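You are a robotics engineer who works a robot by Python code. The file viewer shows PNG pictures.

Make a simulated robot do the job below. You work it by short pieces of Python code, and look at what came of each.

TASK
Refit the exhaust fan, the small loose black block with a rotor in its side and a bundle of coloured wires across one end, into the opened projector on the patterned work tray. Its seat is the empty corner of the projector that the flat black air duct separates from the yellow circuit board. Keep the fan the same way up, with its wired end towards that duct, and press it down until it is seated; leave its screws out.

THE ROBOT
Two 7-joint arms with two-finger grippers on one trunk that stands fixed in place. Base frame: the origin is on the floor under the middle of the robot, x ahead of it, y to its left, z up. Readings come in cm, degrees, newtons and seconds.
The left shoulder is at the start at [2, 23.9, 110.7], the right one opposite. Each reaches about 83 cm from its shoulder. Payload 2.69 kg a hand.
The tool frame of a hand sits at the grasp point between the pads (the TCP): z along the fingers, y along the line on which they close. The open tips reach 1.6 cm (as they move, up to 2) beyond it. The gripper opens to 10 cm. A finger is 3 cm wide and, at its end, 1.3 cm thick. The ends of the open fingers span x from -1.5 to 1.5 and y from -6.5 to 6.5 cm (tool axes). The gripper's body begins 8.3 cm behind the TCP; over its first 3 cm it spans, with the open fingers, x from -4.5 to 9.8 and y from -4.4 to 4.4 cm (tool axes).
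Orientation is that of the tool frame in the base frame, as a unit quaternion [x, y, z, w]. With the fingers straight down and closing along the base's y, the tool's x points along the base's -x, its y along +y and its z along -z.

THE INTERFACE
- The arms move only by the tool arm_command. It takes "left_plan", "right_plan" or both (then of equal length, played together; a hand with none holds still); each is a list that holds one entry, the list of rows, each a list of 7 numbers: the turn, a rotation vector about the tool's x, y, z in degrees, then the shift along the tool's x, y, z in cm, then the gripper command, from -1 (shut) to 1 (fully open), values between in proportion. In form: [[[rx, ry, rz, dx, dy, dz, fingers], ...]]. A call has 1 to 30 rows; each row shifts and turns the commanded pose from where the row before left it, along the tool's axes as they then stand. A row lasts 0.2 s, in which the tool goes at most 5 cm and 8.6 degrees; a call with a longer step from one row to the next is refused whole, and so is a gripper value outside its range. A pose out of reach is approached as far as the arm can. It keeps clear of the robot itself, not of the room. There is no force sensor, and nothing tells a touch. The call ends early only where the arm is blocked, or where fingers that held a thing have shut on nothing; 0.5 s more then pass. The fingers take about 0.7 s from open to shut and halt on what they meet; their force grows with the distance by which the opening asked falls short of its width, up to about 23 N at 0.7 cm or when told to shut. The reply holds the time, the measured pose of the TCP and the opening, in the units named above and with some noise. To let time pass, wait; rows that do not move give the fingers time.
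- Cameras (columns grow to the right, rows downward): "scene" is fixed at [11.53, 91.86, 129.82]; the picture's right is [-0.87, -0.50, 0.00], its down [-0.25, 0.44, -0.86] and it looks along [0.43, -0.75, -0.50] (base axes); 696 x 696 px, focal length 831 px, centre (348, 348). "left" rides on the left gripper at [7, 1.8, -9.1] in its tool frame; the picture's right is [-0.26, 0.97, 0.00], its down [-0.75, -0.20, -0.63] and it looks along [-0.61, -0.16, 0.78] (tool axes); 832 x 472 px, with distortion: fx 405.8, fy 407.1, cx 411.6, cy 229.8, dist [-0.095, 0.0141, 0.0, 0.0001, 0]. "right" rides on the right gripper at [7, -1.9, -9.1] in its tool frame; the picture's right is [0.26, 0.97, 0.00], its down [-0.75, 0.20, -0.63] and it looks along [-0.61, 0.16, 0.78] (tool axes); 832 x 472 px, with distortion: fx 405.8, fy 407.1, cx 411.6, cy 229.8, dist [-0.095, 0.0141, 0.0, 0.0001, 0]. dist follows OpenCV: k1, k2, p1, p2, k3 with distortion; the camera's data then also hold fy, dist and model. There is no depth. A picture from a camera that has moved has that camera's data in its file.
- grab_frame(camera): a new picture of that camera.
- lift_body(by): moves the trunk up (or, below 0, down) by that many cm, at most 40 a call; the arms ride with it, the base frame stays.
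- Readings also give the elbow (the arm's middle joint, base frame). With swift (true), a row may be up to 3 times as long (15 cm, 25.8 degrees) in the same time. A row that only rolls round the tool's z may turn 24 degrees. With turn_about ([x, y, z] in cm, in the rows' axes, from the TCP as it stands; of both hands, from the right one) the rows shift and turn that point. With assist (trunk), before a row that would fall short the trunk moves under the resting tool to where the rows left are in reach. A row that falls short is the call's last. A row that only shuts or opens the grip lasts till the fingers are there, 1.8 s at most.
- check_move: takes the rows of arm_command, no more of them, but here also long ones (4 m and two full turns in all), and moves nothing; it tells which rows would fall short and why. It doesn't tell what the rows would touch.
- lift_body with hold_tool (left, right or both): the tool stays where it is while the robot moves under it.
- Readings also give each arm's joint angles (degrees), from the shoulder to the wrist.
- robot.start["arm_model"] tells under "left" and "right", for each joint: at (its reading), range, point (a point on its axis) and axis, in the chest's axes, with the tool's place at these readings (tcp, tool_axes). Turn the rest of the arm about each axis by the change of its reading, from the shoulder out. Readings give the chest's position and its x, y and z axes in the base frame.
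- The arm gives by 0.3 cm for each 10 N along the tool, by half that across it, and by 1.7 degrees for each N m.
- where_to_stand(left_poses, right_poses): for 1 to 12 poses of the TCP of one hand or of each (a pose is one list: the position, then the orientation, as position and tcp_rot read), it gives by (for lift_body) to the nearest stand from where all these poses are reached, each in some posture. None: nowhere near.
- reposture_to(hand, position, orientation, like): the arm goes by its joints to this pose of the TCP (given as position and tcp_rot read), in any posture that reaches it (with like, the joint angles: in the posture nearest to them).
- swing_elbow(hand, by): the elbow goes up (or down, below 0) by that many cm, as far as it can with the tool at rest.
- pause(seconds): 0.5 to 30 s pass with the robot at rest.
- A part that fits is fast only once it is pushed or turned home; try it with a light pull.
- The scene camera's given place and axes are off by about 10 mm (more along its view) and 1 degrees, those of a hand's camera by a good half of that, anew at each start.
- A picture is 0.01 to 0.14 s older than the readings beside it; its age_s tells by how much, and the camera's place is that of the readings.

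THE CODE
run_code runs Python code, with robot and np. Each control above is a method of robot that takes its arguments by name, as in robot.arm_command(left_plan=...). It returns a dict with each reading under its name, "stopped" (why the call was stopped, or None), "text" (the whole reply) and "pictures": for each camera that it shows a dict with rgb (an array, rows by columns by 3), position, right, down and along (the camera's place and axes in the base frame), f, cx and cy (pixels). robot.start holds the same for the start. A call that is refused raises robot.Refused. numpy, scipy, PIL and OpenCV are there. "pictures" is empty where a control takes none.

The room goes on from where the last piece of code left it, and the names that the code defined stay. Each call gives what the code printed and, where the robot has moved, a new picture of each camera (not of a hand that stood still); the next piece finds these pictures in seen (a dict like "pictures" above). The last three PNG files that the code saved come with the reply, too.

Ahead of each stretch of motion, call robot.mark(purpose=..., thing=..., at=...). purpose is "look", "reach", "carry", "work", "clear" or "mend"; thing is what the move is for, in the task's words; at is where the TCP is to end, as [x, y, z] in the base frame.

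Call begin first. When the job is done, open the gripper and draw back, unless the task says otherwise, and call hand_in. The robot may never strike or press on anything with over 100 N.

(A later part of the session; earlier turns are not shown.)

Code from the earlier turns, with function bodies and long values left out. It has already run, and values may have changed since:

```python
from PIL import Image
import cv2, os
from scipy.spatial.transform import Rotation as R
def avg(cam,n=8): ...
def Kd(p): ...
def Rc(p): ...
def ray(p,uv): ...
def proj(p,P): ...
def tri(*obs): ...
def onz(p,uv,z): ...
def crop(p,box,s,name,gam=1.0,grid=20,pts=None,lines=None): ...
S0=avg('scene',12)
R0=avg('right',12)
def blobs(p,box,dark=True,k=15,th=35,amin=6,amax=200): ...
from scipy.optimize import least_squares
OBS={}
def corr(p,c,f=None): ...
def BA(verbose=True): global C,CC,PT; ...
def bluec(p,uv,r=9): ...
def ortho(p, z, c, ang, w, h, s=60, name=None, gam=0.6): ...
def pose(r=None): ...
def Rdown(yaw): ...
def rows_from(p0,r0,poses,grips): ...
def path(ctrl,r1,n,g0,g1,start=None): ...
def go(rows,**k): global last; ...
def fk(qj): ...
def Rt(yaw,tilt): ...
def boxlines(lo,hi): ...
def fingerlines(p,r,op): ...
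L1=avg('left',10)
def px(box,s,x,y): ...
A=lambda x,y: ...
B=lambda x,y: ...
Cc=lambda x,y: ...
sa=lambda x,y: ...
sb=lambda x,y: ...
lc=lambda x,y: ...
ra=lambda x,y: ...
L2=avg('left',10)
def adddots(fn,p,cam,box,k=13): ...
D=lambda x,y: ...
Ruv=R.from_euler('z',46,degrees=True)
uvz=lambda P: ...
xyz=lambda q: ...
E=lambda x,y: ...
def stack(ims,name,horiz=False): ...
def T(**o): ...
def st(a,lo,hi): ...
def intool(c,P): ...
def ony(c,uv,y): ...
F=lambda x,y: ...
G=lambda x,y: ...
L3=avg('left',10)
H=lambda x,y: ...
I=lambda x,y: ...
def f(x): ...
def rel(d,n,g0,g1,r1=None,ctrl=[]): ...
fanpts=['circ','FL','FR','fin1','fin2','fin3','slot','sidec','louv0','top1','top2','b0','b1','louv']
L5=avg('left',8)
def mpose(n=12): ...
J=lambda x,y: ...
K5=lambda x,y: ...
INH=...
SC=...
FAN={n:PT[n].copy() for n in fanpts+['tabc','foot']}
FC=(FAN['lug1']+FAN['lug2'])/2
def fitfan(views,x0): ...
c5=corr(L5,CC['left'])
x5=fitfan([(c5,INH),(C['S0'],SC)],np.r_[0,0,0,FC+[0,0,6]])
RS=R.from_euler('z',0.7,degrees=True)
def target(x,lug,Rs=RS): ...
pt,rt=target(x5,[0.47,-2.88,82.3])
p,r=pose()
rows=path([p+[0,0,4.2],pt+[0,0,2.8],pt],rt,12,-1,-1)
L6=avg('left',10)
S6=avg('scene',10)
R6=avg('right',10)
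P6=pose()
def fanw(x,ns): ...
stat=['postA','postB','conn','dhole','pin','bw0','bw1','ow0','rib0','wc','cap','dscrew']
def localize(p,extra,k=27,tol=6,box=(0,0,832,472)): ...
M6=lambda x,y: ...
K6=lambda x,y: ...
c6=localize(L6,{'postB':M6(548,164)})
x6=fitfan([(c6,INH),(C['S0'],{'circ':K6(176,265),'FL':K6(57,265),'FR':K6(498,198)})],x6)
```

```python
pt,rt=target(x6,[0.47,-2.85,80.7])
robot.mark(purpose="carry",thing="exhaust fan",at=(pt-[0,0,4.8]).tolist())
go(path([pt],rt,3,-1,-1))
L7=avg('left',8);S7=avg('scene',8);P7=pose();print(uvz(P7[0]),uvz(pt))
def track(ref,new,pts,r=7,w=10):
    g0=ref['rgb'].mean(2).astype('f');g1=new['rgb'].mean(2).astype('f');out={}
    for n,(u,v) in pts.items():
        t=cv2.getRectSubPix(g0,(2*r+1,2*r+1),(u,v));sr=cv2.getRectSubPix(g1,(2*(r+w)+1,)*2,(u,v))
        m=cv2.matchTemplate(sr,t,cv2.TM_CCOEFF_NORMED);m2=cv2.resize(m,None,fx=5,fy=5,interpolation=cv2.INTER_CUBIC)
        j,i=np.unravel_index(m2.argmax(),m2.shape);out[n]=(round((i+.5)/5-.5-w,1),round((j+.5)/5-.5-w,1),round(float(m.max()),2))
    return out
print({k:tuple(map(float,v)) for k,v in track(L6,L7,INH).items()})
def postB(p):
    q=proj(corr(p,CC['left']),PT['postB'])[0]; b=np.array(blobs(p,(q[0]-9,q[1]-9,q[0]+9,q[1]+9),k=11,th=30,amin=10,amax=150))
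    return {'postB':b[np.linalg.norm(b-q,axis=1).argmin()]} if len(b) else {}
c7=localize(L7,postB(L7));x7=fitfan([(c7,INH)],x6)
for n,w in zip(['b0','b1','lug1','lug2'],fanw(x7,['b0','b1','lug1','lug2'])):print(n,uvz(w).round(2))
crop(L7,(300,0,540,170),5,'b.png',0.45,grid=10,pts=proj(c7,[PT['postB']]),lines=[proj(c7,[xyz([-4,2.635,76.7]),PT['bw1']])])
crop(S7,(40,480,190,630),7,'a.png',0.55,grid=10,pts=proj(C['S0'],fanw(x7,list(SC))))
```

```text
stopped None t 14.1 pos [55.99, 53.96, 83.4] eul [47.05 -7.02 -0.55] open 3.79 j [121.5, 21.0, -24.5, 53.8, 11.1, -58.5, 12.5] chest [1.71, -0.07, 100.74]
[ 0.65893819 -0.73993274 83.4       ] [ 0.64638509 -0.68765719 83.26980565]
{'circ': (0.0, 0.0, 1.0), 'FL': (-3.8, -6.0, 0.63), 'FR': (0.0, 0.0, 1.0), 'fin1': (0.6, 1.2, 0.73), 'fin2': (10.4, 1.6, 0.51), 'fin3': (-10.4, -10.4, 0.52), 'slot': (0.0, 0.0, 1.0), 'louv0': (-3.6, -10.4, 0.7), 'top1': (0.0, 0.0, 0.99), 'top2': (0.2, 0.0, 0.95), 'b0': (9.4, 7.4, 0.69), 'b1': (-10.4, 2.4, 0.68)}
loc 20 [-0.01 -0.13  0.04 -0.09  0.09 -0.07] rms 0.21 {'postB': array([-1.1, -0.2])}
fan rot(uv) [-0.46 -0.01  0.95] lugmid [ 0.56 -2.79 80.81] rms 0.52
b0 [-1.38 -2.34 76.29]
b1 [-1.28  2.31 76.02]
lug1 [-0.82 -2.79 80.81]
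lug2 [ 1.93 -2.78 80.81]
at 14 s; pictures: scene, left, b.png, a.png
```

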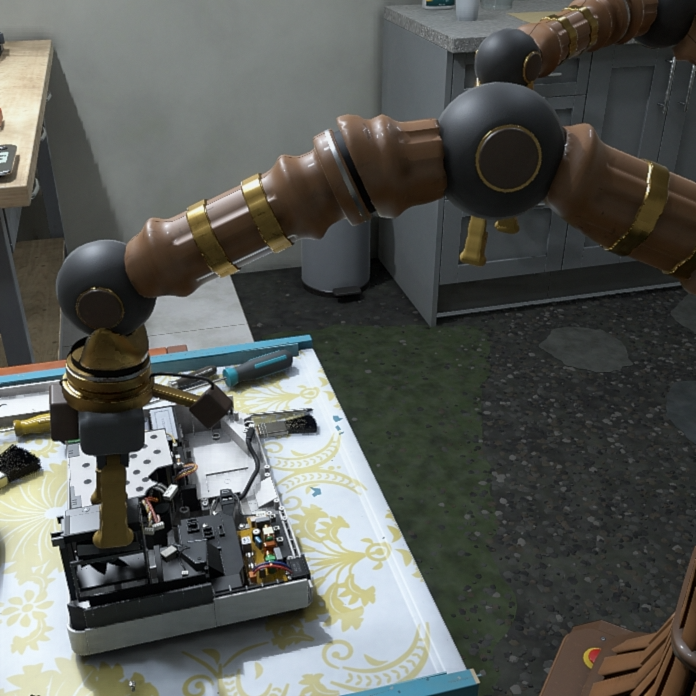

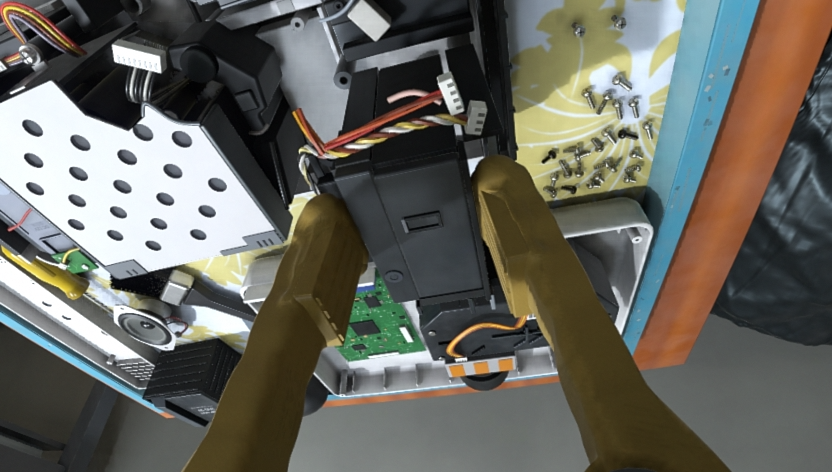

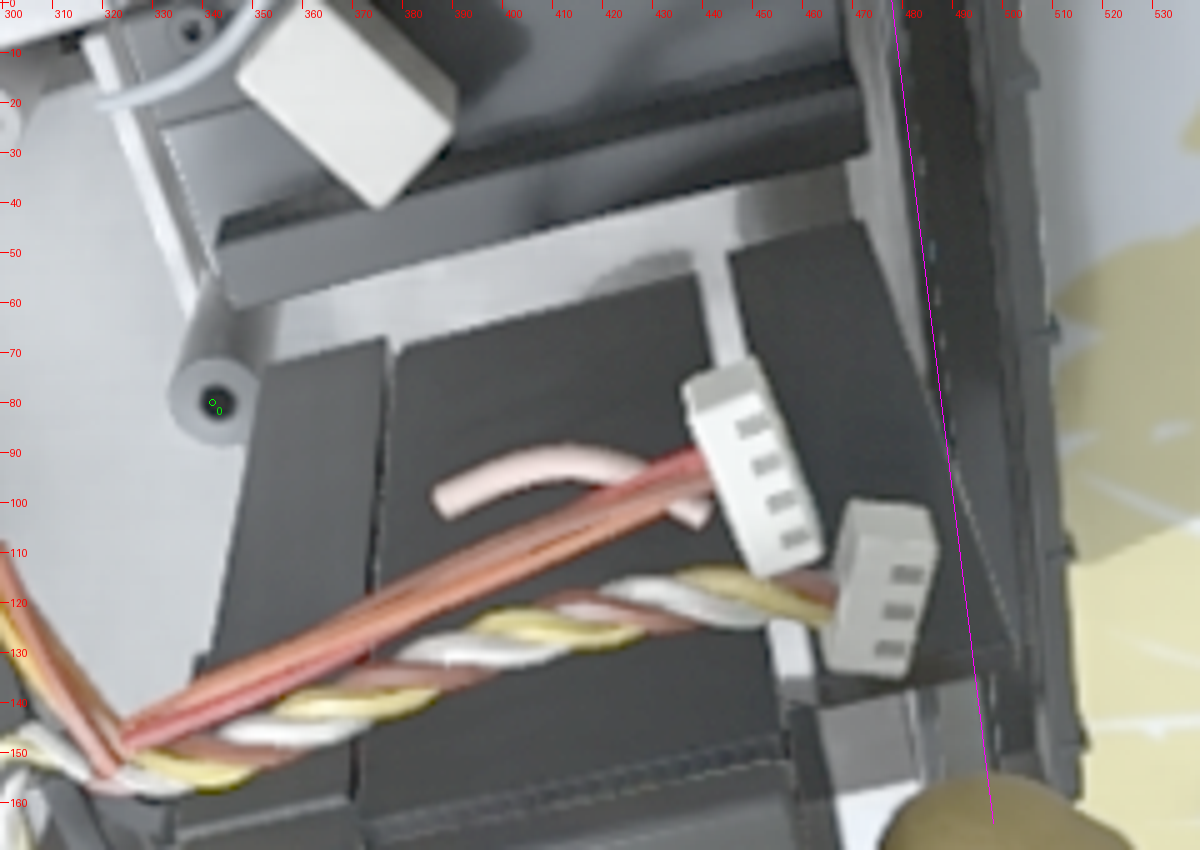

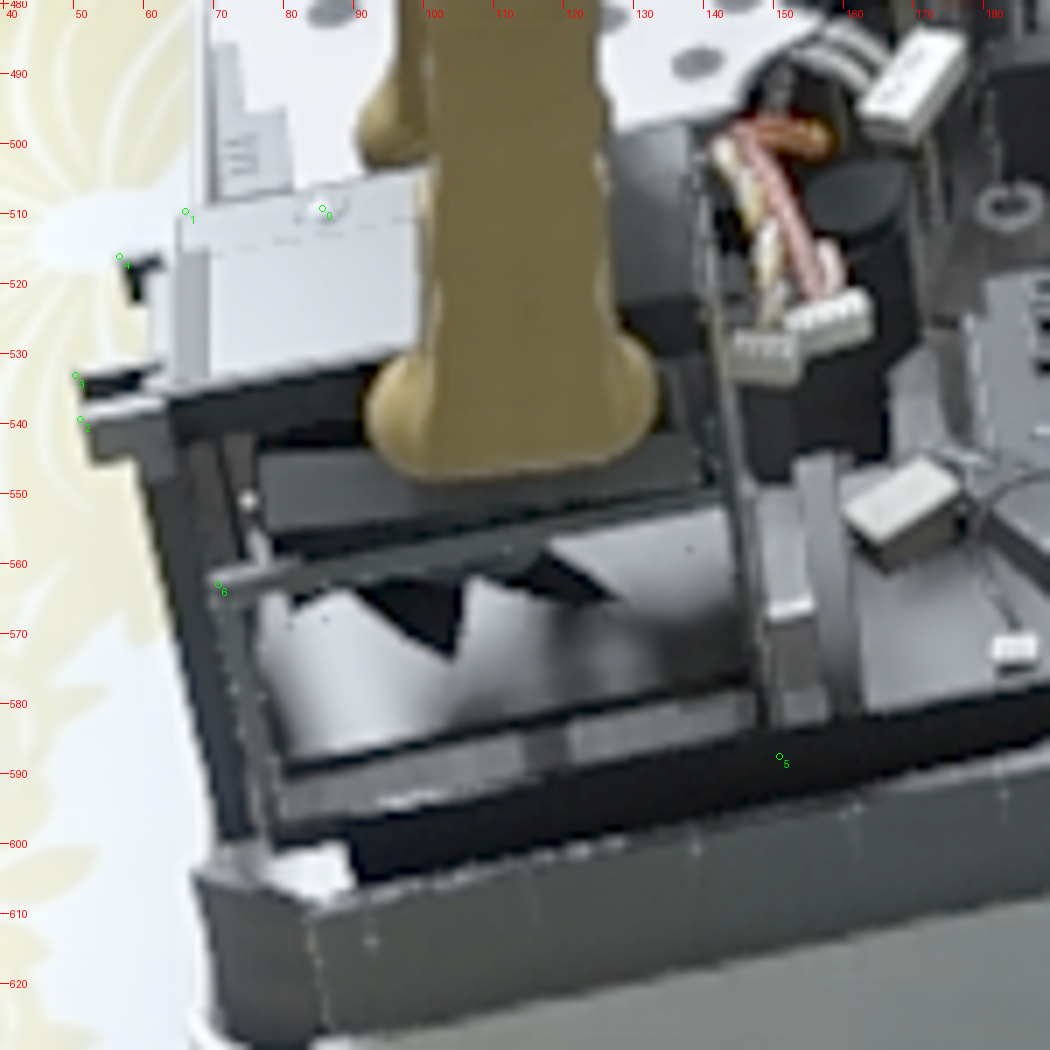

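```python
TR={'circ':INH['circ'],'FR':INH['FR'],'slot':INH['slot'],'top1':INH['top1'],'pink':(391,98),'plug':(450,93)}
def state(x0,tag=None):
    Lx=avg('left',8);Sx=avg('scene',8);print('tcp',uvz(pose()[0]).round(2))
    print('inhand',{k:tuple(map(float,v)) for k,v in track(L6,Lx,TR).items()})
    print('projector',{k:tuple(map(float,v)) for k,v in track(S0,Sx,{'cap':OBS['cap']['S0'],'dscrew':OBS['dscrew']['S0'],'corner':(75,630)}).items()})
    c=localize(Lx,{});x=fitfan([(c,INH)],x0)
    crop(Lx,(260,30,560,330),3.6,'b.png',0.5,grid=10,pts=proj(c,[PT['postB']]))
    crop(Sx,(40,510,190,660),7,'a.png',0.55,grid=10,pts=proj(C['S0'],fanw(x,list(SC))))
    return Lx,Sx,c,x
pt,rt=target(x7,[0.49,-2.86,76.5],R.from_rotvec(Ruv.apply([-0.2,0,0.8]),degrees=True))
go(path([pt],rt,6,-1,-1))
L8,S8,c8,x8=state(x7)
```

```text
stopped None t 15.6 pos [56.12, 53.92, 79.22] eul [47.03 -7.15 -0.24] open 3.79 j [117.2, 21.4, -23.0, 54.2, 11.7, -54.3, 12.4] chest [1.68, -0.09, 100.74]
tcp [ 0.72 -0.86 79.22]
inhand {'circ': (0.0, 0.0, 0.99), 'FR': (0.0, 0.2, 0.99), 'slot': (0.2, 0.2, 0.99), 'top1': (0.0, -0.4, 0.92), 'pink': (-0.2, 0.4, 0.98), 'plug': (0.2, 0.2, 0.99)}
projector {'cap': (0.0, 0.0, 1.0), 'dscrew': (0.0, 0.0, 1.0), 'corner': (-0.4, -0.2, 0.99)}
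loc 16 [-0.03 -0.08  0.   -0.04  0.11  0.02] rms 0.1 {}
fan rot(uv) [-0.1  -0.06  0.87] lugmid [ 0.48 -2.85 76.69] rms 0.52
at 16 s; pictures: scene, left, b.png, a.png
```

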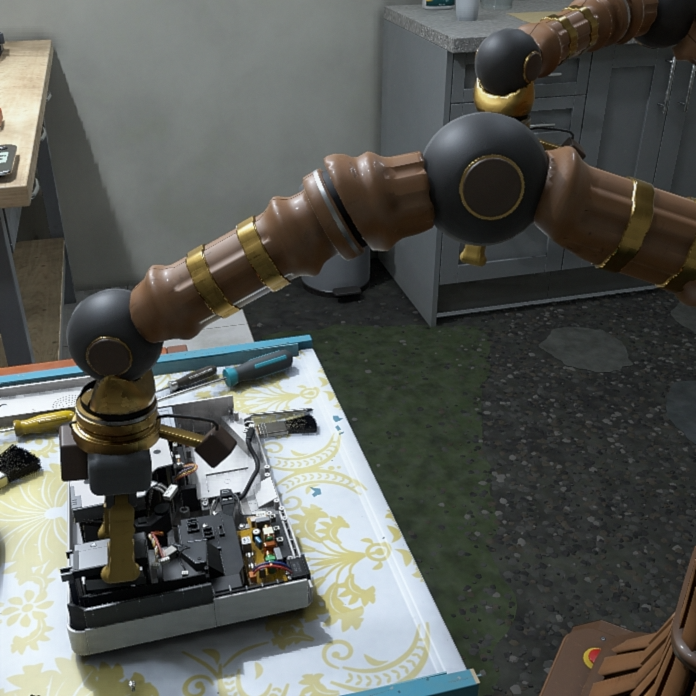

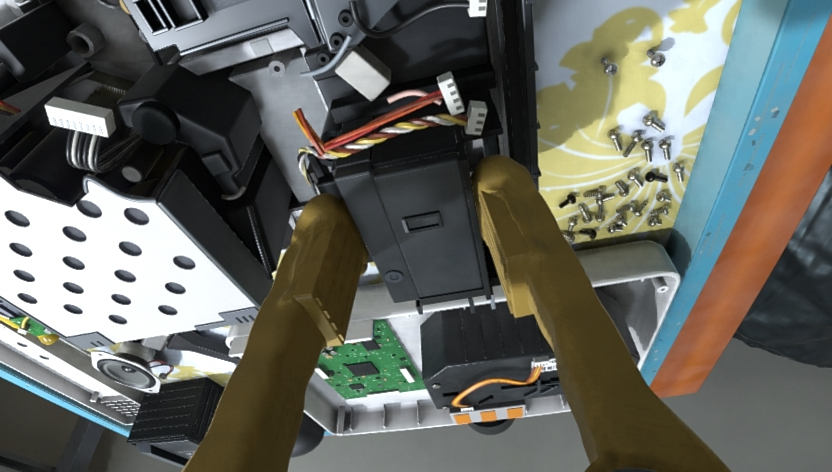

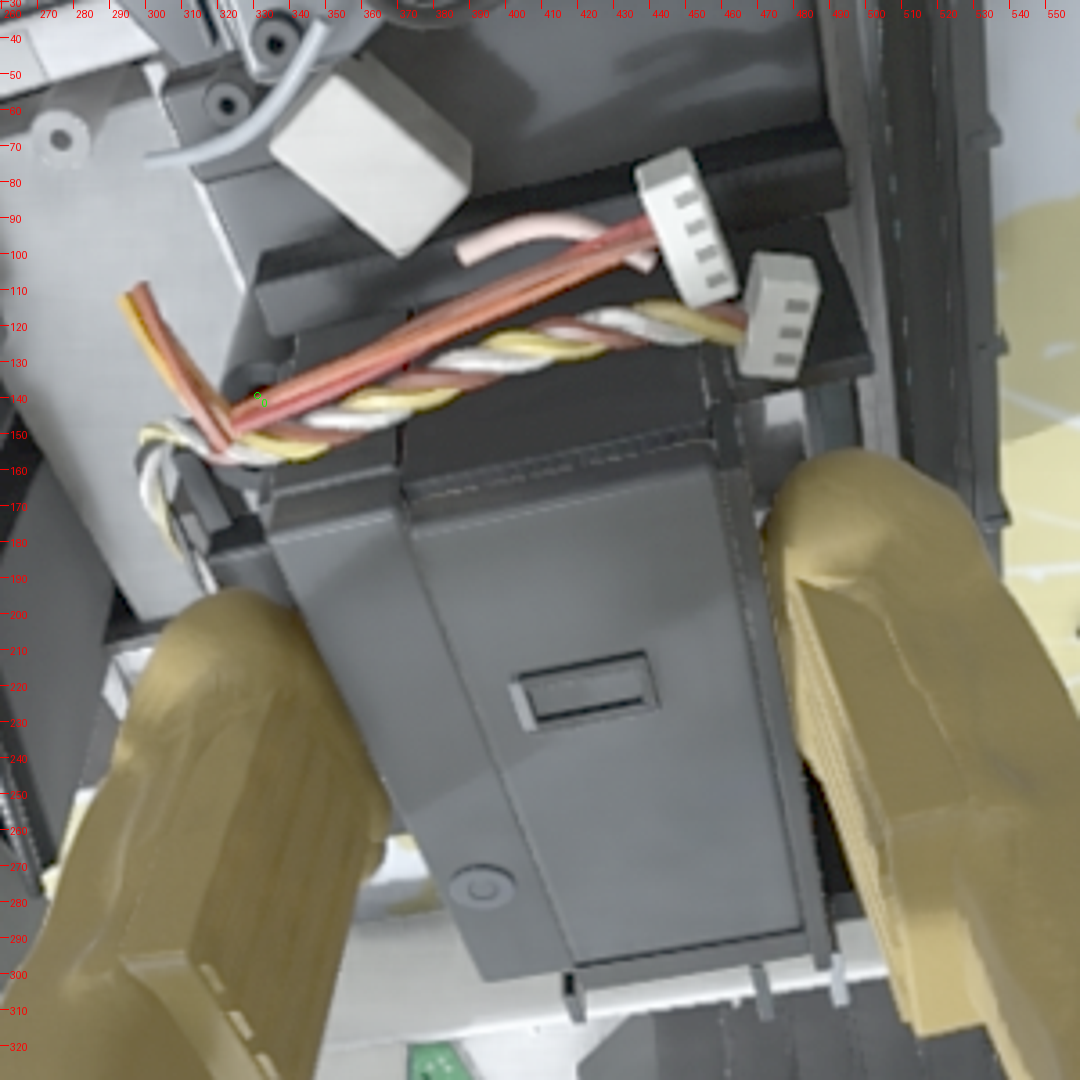

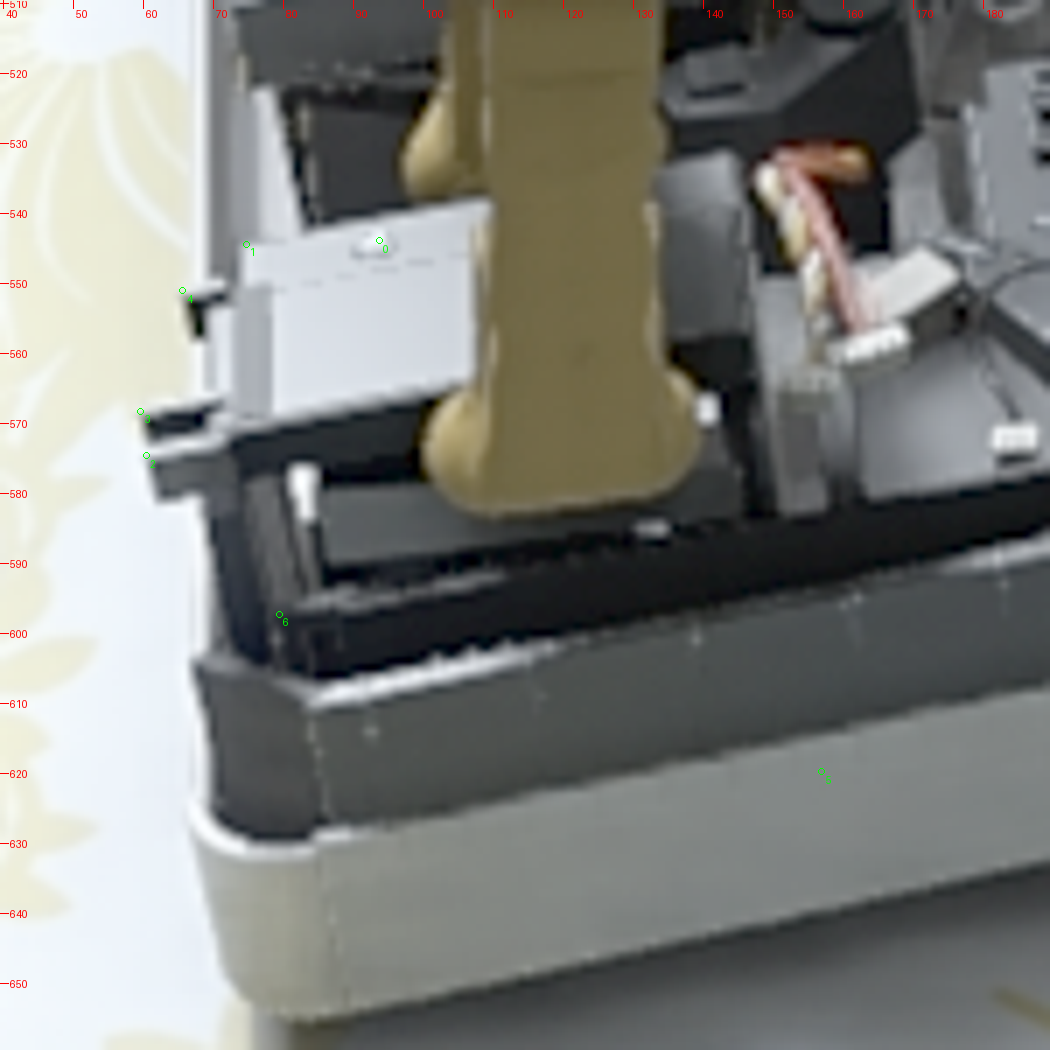

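```python
robot.mark(purpose="work",thing="exhaust fan",at=(pose()[0]-[0,0,1.1]).tolist())
go(rel([0,0,-1.15],4,-1,-1))
L9,S9,c9,x9=state(x8)
```

```text
stopped None t 16.5 pos [55.95, 53.95, 79.09] eul [47.02 -7.45 -0.12] open 3.81 j [116.7, 21.5, -22.8, 53.8, 11.7, -54.1, 12.6] chest [1.63, -0.16, 100.81]
tcp [ 0.62 -0.72 79.09]
inhand {'circ': (0.6, 1.4, 0.89), 'FR': (-0.2, 2.4, 0.91), 'slot': (1.2, 1.6, 0.97), 'top1': (0.8, -0.4, 0.88), 'pink': (0.2, 1.4, 0.97), 'plug': (0.6, 1.0, 0.98)}
projector {'cap': (0.0, 0.0, 1.0), 'dscrew': (0.0, 0.0, 1.0), 'corner': (-0.4, -0.2, 0.99)}
loc 15 [-0.   -0.11 -0.03 -0.04  0.18 -0.  ] rms 0.1 {}
fan rot(uv) [-0.   -0.36  0.88] lugmid [ 0.49 -2.81 76.6 ] rms 0.52
at 17 s; pictures: scene, b.png, a.png
```

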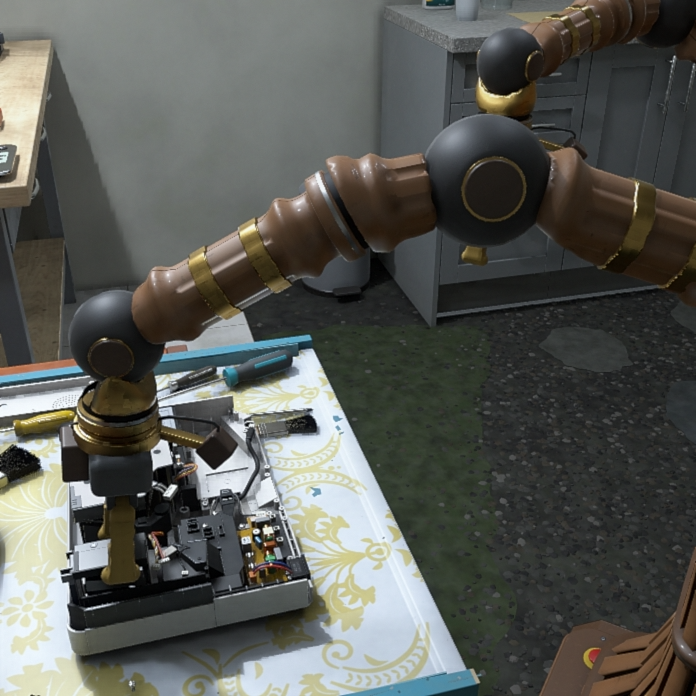

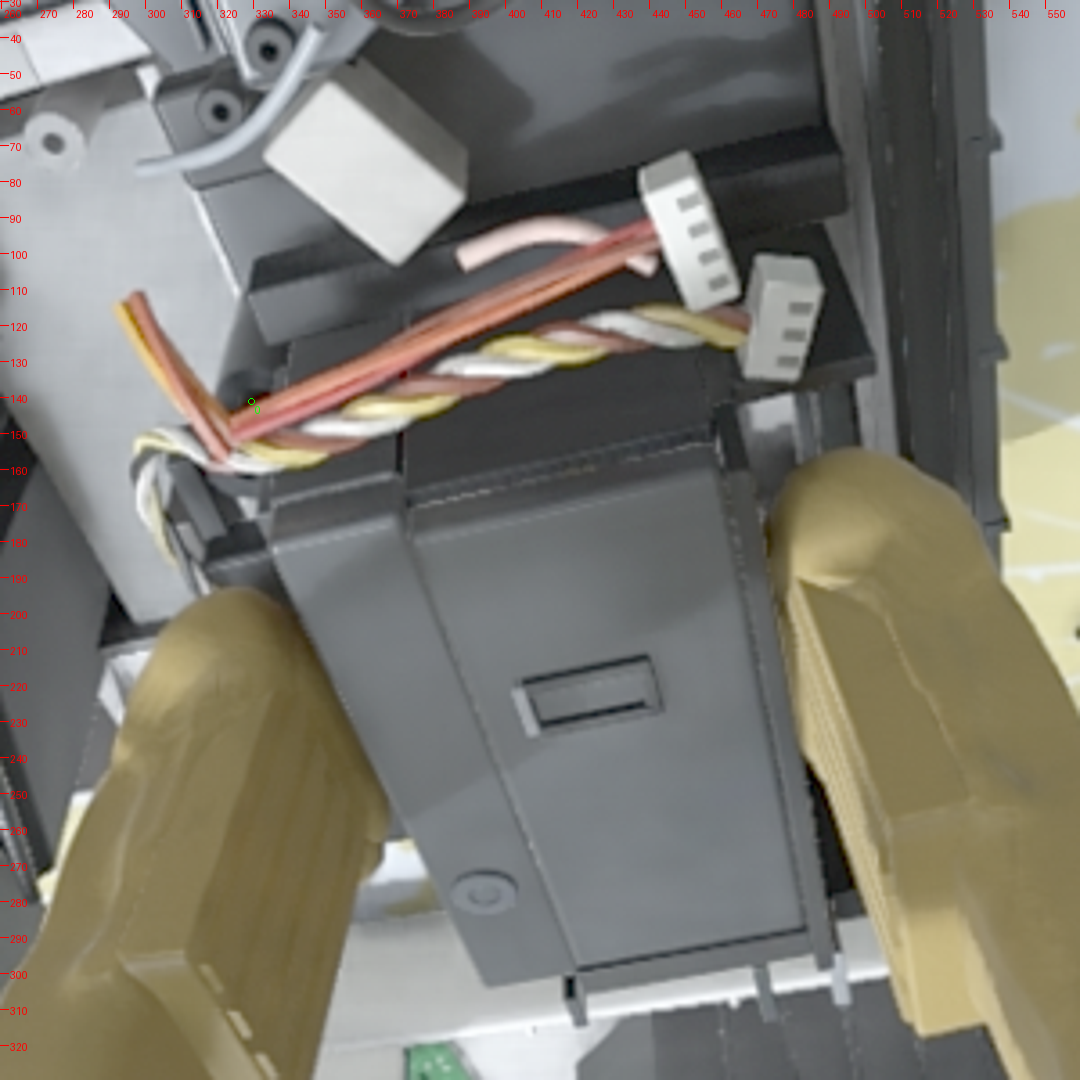

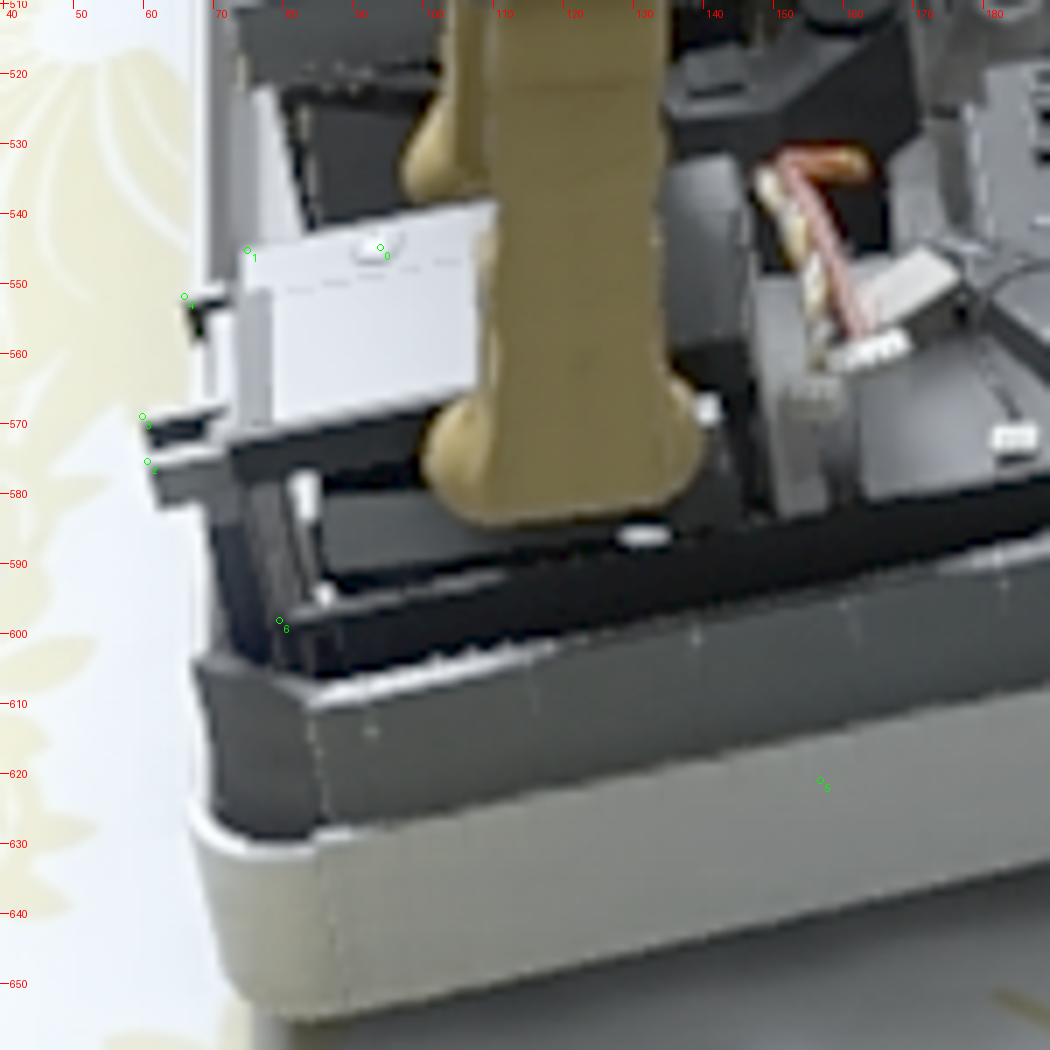

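```python
def onuv(c,q,ax,val):
    o,v=ray(c,q);o=uvz(o);v=Ruv.inv().apply(v);return (o+v*(val-o[ax])/v[ax]).round(2)
print('floor/wall L1',[onuv(C['L1'],B(*q),0,5.9) for q in[(660,825),(870,790)]],'L2',[onuv(C['L2'],E(*q),0,5.9) for q in[(410,815),(630,770)]])
print('pink',T(L0=lc(370,440),L3=H(459,85)),'red end',T(S0=sb(900,188),L3=H(195,122)))
lines=[]
for u in(1.88,-0.93):
    lines.append([xyz([u,-2.92,z]) for z in(70,75.68)])
    for z in(70.5,71,71.5,72,73,74):lines.append([xyz([u+.4*np.cos(a),-2.92+.4*np.sin(a),z]) for a in np.linspace(0,6.3,15)])
crop(R0,(735,215,805,285),14,'a.png',0.6,grid=10,lines=[proj(C['R0'],L) for L in lines[:7]])
crop(L1,(280,165,390,250),10,'b.png',0.9,grid=10,lines=[proj(C['L1'],L) for L in lines[:7]])
crop(L6,(290,0,510,150),5.5,'c.png',1.0,grid=10,lines=[proj(c6,L) for L in lines[7:]])
```

```text
floor/wall L1 [array([ 5.9 , -2.25, 71.  ]), array([ 5.9 ,  0.66, 71.19])] L2 [array([ 5.9 , -3.46, 71.49]), array([ 5.9 , -0.52, 71.38])]
pink (array([-17.16,   9.56,  75.95]), [[0.0, -0.1], [-0.2, 0.1]]) red end (array([-17.33,   7.12,  75.52]), [[0.1, 0.1], [-0.1, 0.2]])
at 17 s; pictures: a.png, b.png, c.png
```

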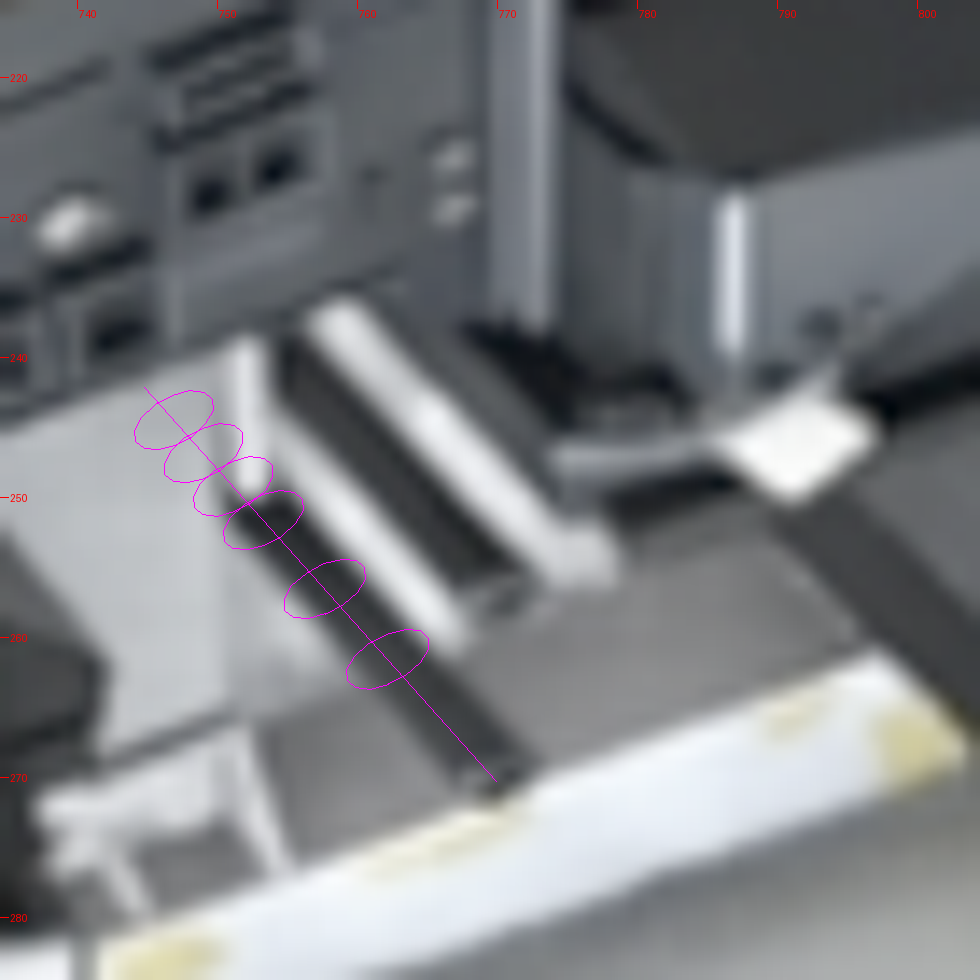

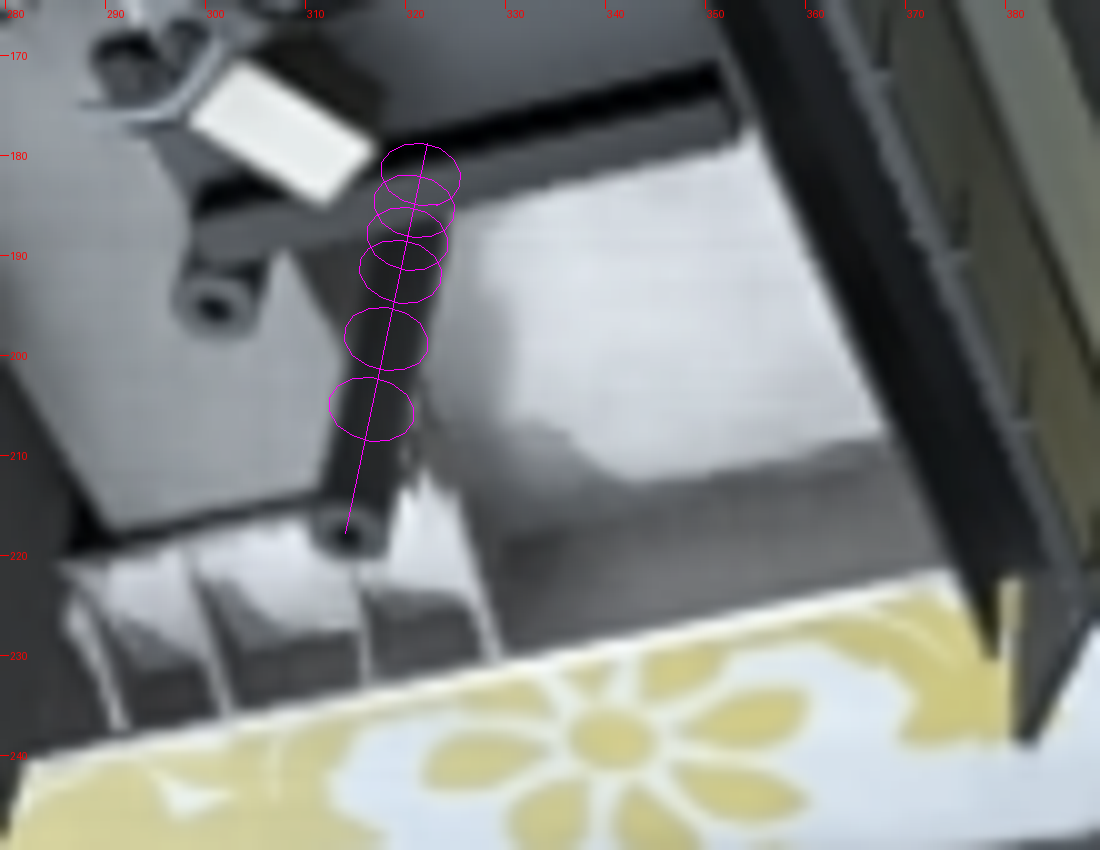

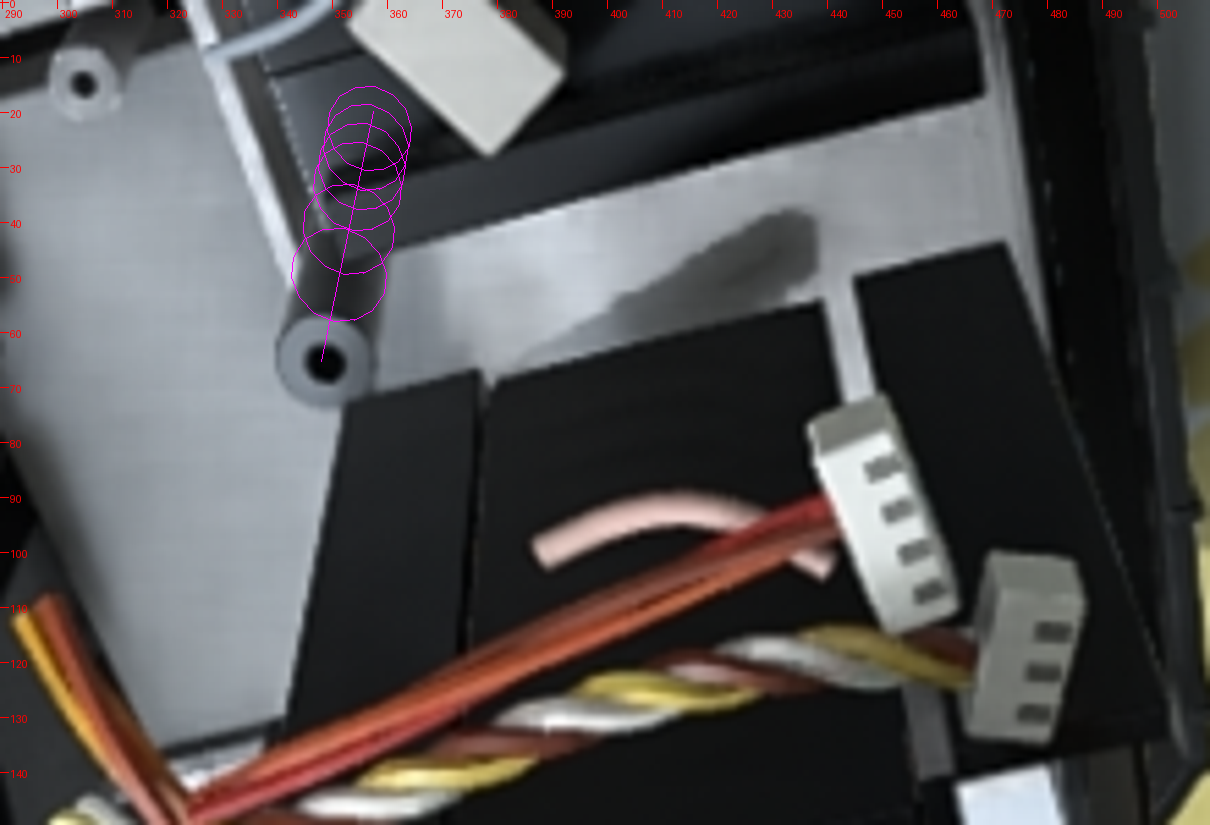

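```python
R9=avg('right',16)
def cr(p,box,s,gam):
    a=((p['rgb']/255.)**gam*255).astype(np.uint8);im=Image.fromarray(a).crop(box);return im.resize((int(im.width*s),int(im.height*s)),Image.BICUBIC)
stack([cr(R9,(772,290,832,380),10,.55),cr(R6,(772,290,832,380),10,.55)],'a.png',True)
cf=xyz([-13.5,7,0])
stack([np.concatenate([np.array(ortho(C[f],z,cf,46,6,3,110,gam=0.7)) for z in(74.6,75.0)],1) for f in('L1','L2','L3')],'b.png')
stack([cr(L2,(305,20,385,140),8,.7),cr(L3,(305,100,385,220),8,.7)],'c.png',True)
```

```text
at 17 s; pictures: a.png, b.png, c.png
```

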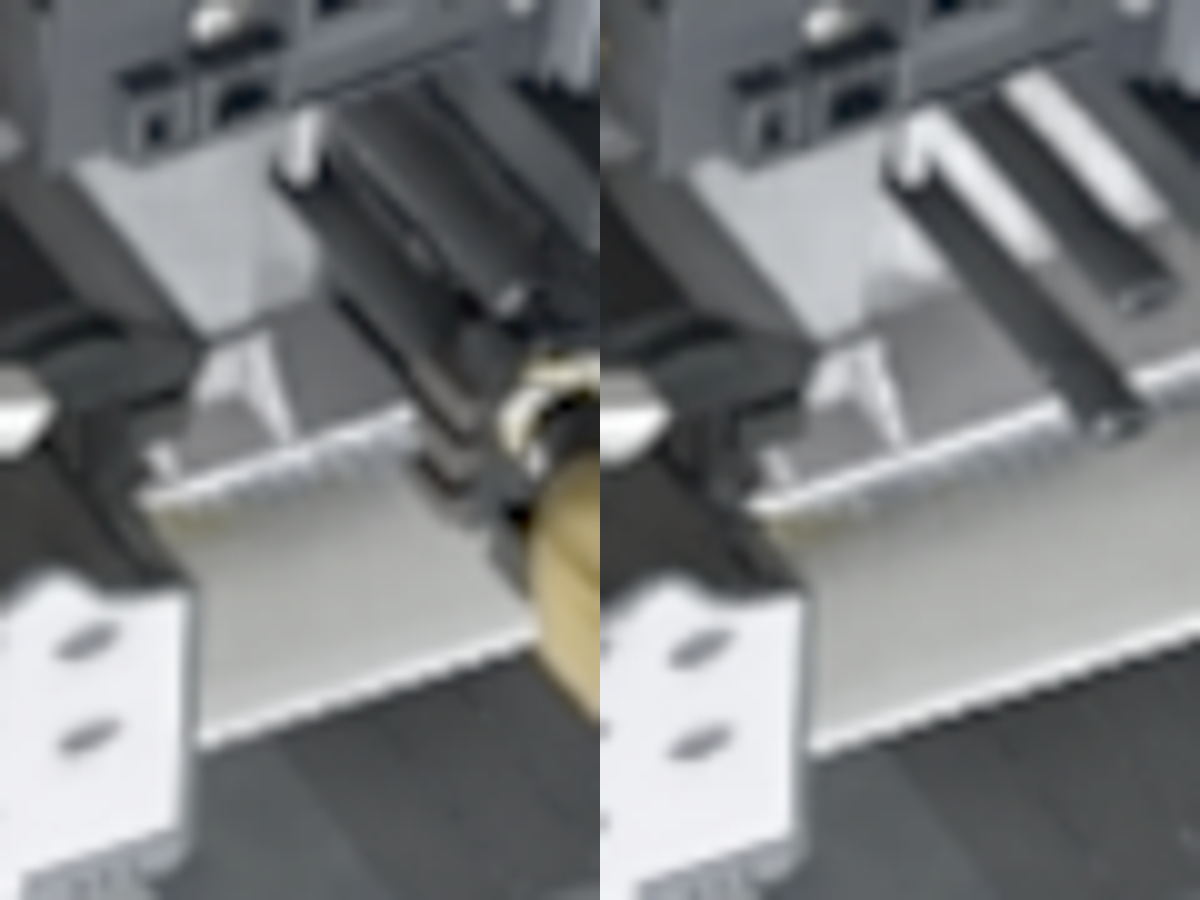

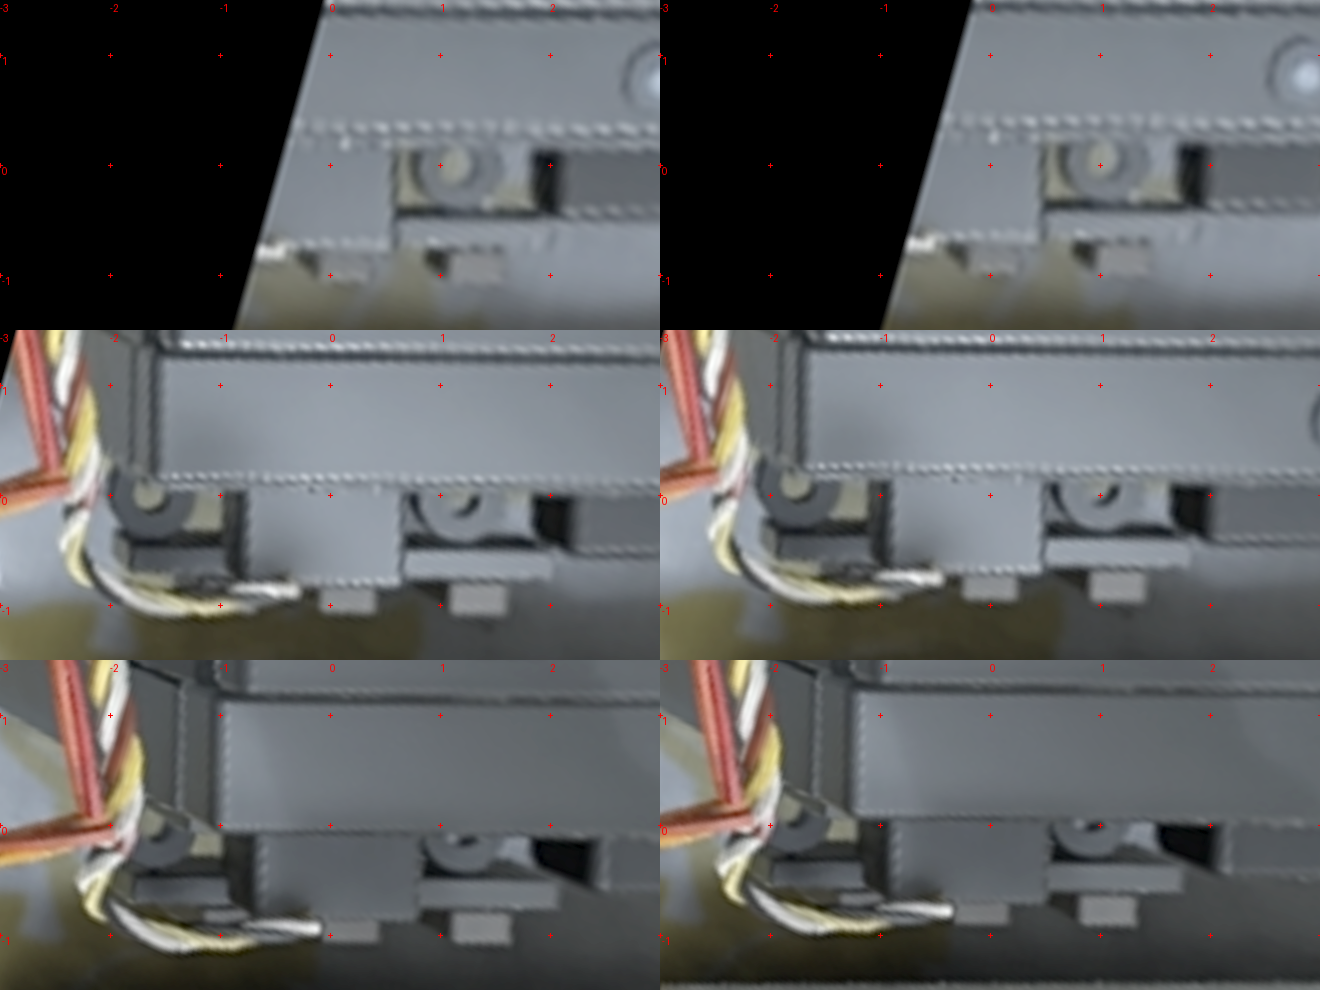

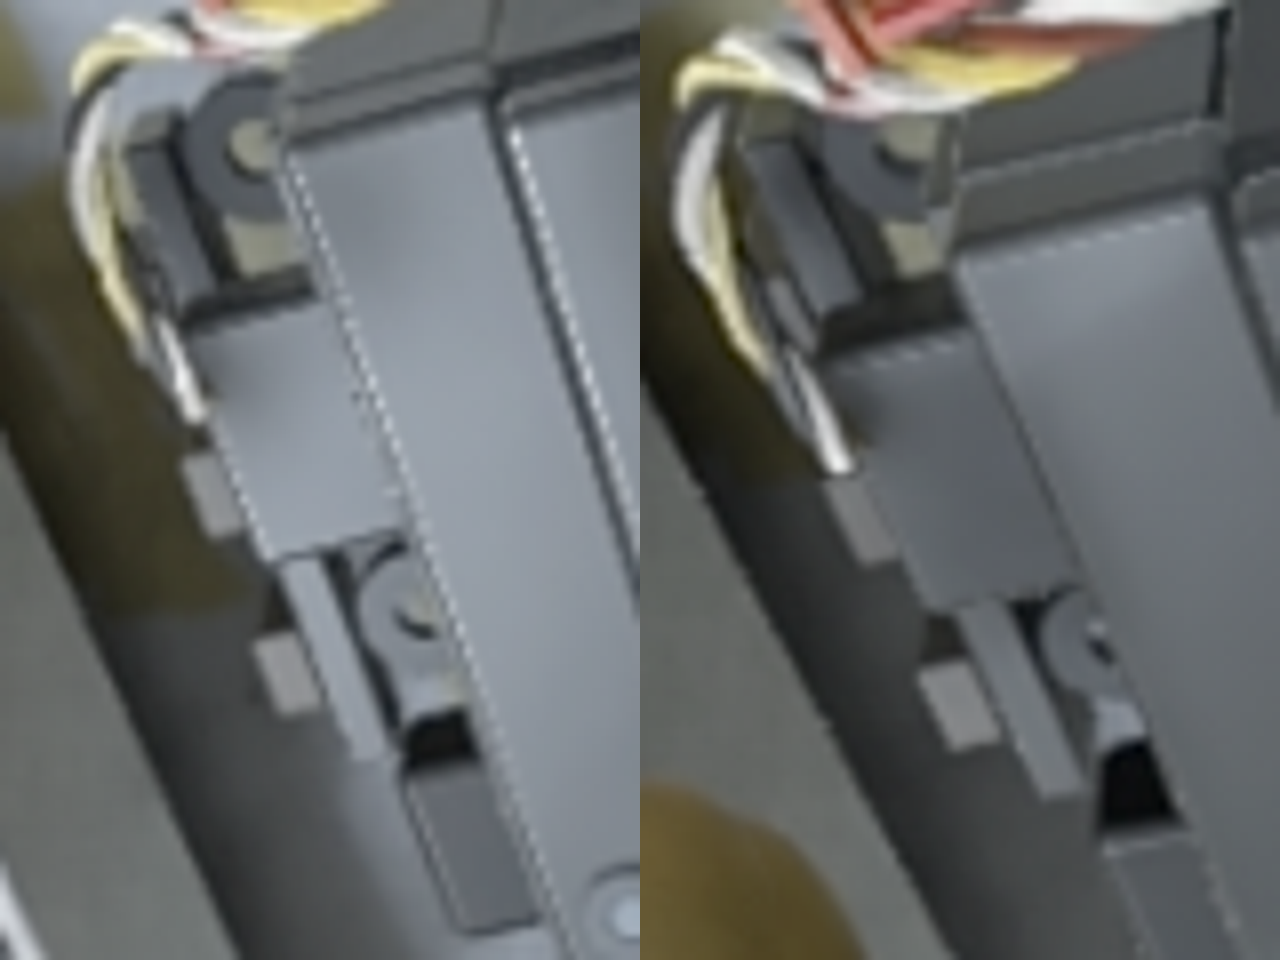

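```python
N9=lambda x,y:px((260,30),3.6,x,y);K9=lambda x,y:px((40,510),7,x,y)
def track2(ref,new,pts,r=8):
    g0=ref['rgb'].mean(2).astype('f');g1=new['rgb'].mean(2).astype('f');t0=track(ref,new,pts,r);out={}
    for n,(u,v) in pts.items():
        t=cv2.getRectSubPix(g0,(2*r+1,)*2,(u,v));t=(t-t.mean())/t.std()
        def f(d):
            s=cv2.getRectSubPix(g1,(2*r+1,)*2,(u+d[0],v+d[1]));return ((s-s.mean())/s.std()-t).ravel().astype(float)
        from scipy.optimize import minimize
        d0=np.array(t0[n][:2],float)
        s=minimize(lambda d:np.mean(f(d)**2),d0,method='Nelder-Mead',options={'initial_simplex':[d0,d0+[.3,0],d0+[0,.3]],'xatol':.02})
        out[n]=s.x
    return out
# template points on the fan, tied to the model through the L6 fit
Rf6=R.from_rotvec(x6[:3],degrees=True)
xh=fitfan([(c6,INH)],x6);Rf6=R.from_rotvec(xh[:3],degrees=True)
TP={'t_circ':(INH['circ'],76.77),'t_FR':((338,174),76.65),'t_slot':(INH['slot'],77.0),'t_slot2':((440,217),77.0),'t_top1':(INH['top1'],76.9),'t_mid':((372,171),76.8),'t_NR':((457,156),76.85),'t_pink':((391,98),75.95),'t_plug':((453,95),76.25),'t_plug2':((479,121),76.4)}
for n,(q,z) in TP.items():
    o,v=ray(c6,q);o=Rf6.inv().apply(o-xh[3:])+FC;v=Rf6.inv().apply(v);FAN[n]=o+v*(z-o[2])/v[2]
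FAN['lug1']=xyz([-15.15,7.03,74.68]);FAN['lug2']=xyz([-12.35,7.01,74.68])
def fanpose(Lx,c,x0):
    d=track2(L6,Lx,{n:q for n,(q,z) in TP.items()});print({n:v.round(1).tolist() for n,v in d.items()})
    x=fitfan([(c,{n:np.array(TP[n][0])+d[n] for n in TP})],x0)
    print('   lugs',[uvz(w).round(2) for w in fanw(x,['lug1','lug2'])]);return x
x7b=fanpose(L7,c7,x7);x8b=fanpose(L8,c8,x8);x9b=fanpose(L9,c9,x9)
def fw(x,P):return R.from_rotvec(x[:3],degrees=True).apply(np.array([xyz(q) for q in P])-FC)+x[3:]
def circ(u,v,z,r):return [[u+r*np.cos(a),v+r*np.sin(a),z] for a in np.linspace(0,2*np.pi,25)]
pB=uvz(tri((c6,np.array(M6(548,164))),(c7,postB(L7)['postB']),(C['L1'],np.array(OBS['postB']['L1'])),(C['S0'],np.array(OBS['postB']['S0'])))[0]);print('postB',pB)
def ov(Lx,c,x,name):
    ls=[proj(c,[xyz(q) for q in circ(*pB,0.365)]),proj(c,fw(x,circ(-15.15,7.03,74.68,.4))),proj(c,fw(x,[[-14.4,6.56,74.75],[-15.35,6.56,74.75],[-15.35,6.3,74.75],[-14.4,6.3,74.75]]))]
    crop(Lx,(290,110,360,195),12,name,0.5,grid=10,lines=ls)
ov(L9,c9,x9b,'a.png');crop(L9,(290,110,360,195),12,'b.png',0.5,grid=10);crop(L5,(290,110,360,195),12,'c.png',0.5,grid=10)
```

```text
fan rot(uv) [-0.01 -0.25  0.43] lugmid [ 0.41 -2.88 82.45] rms 0.52
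{'t_circ': [-0.0, 0.0], 't_FR': [-0.1, -0.1], 't_slot': [0.0, -0.0], 't_slot2': [0.0, 0.0], 't_top1': [0.0, 0.0], 't_mid': [0.0, -0.0], 't_NR': [0.6, -0.4], 't_pink': [-0.0, 0.0], 't_plug': [0.0, -0.0], 't_plug2': [0.0, 0.0]}
fan rot(uv) [-0.58 -0.    0.91] lugmid [ 0.55 -2.79 80.82] rms 0.14
   lugs [array([-0.71, -2.9 , 80.5 ]), array([ 2.09, -2.88, 80.5 ])]
{'t_circ': [0.0, -0.1], 't_FR': [0.6, 0.1], 't_slot': [0.1, 0.0], 't_slot2': [0.1, 0.0], 't_top1': [0.1, -0.8], 't_mid': [0.0, 0.1], 't_NR': [-9.0, -8.6], 't_pink': [0.0, 0.3], 't_plug': [0.0, 0.2], 't_plug2': [0.1, 0.1]}
fan rot(uv) [-0.41 -0.15  0.91] lugmid [ 0.52 -2.86 76.67] rms 2.71
   lugs [array([-0.74, -2.97, 76.34]), array([ 2.06, -2.95, 76.35])]
{'t_circ': [0.6, 1.4], 't_FR': [0.5, 2.4], 't_slot': [1.0, 1.5], 't_slot2': [1.1, 1.1], 't_top1': [0.8, -0.8], 't_mid': [0.5, 1.8], 't_NR': [2.5, 0.5], 't_pink': [0.1, 1.6], 't_plug': [0.7, 1.0], 't_plug2': [0.9, 0.7]}
fan rot(uv) [-1.31  0.33  0.84] lugmid [ 0.46 -2.82 76.72] rms 0.31
   lugs [array([-0.8 , -2.93, 76.41]), array([ 2.  , -2.91, 76.39])]
postB [-0.94836236 -2.87595355 75.75      ]
at 17 s; pictures: a.png, b.png, c.png
```

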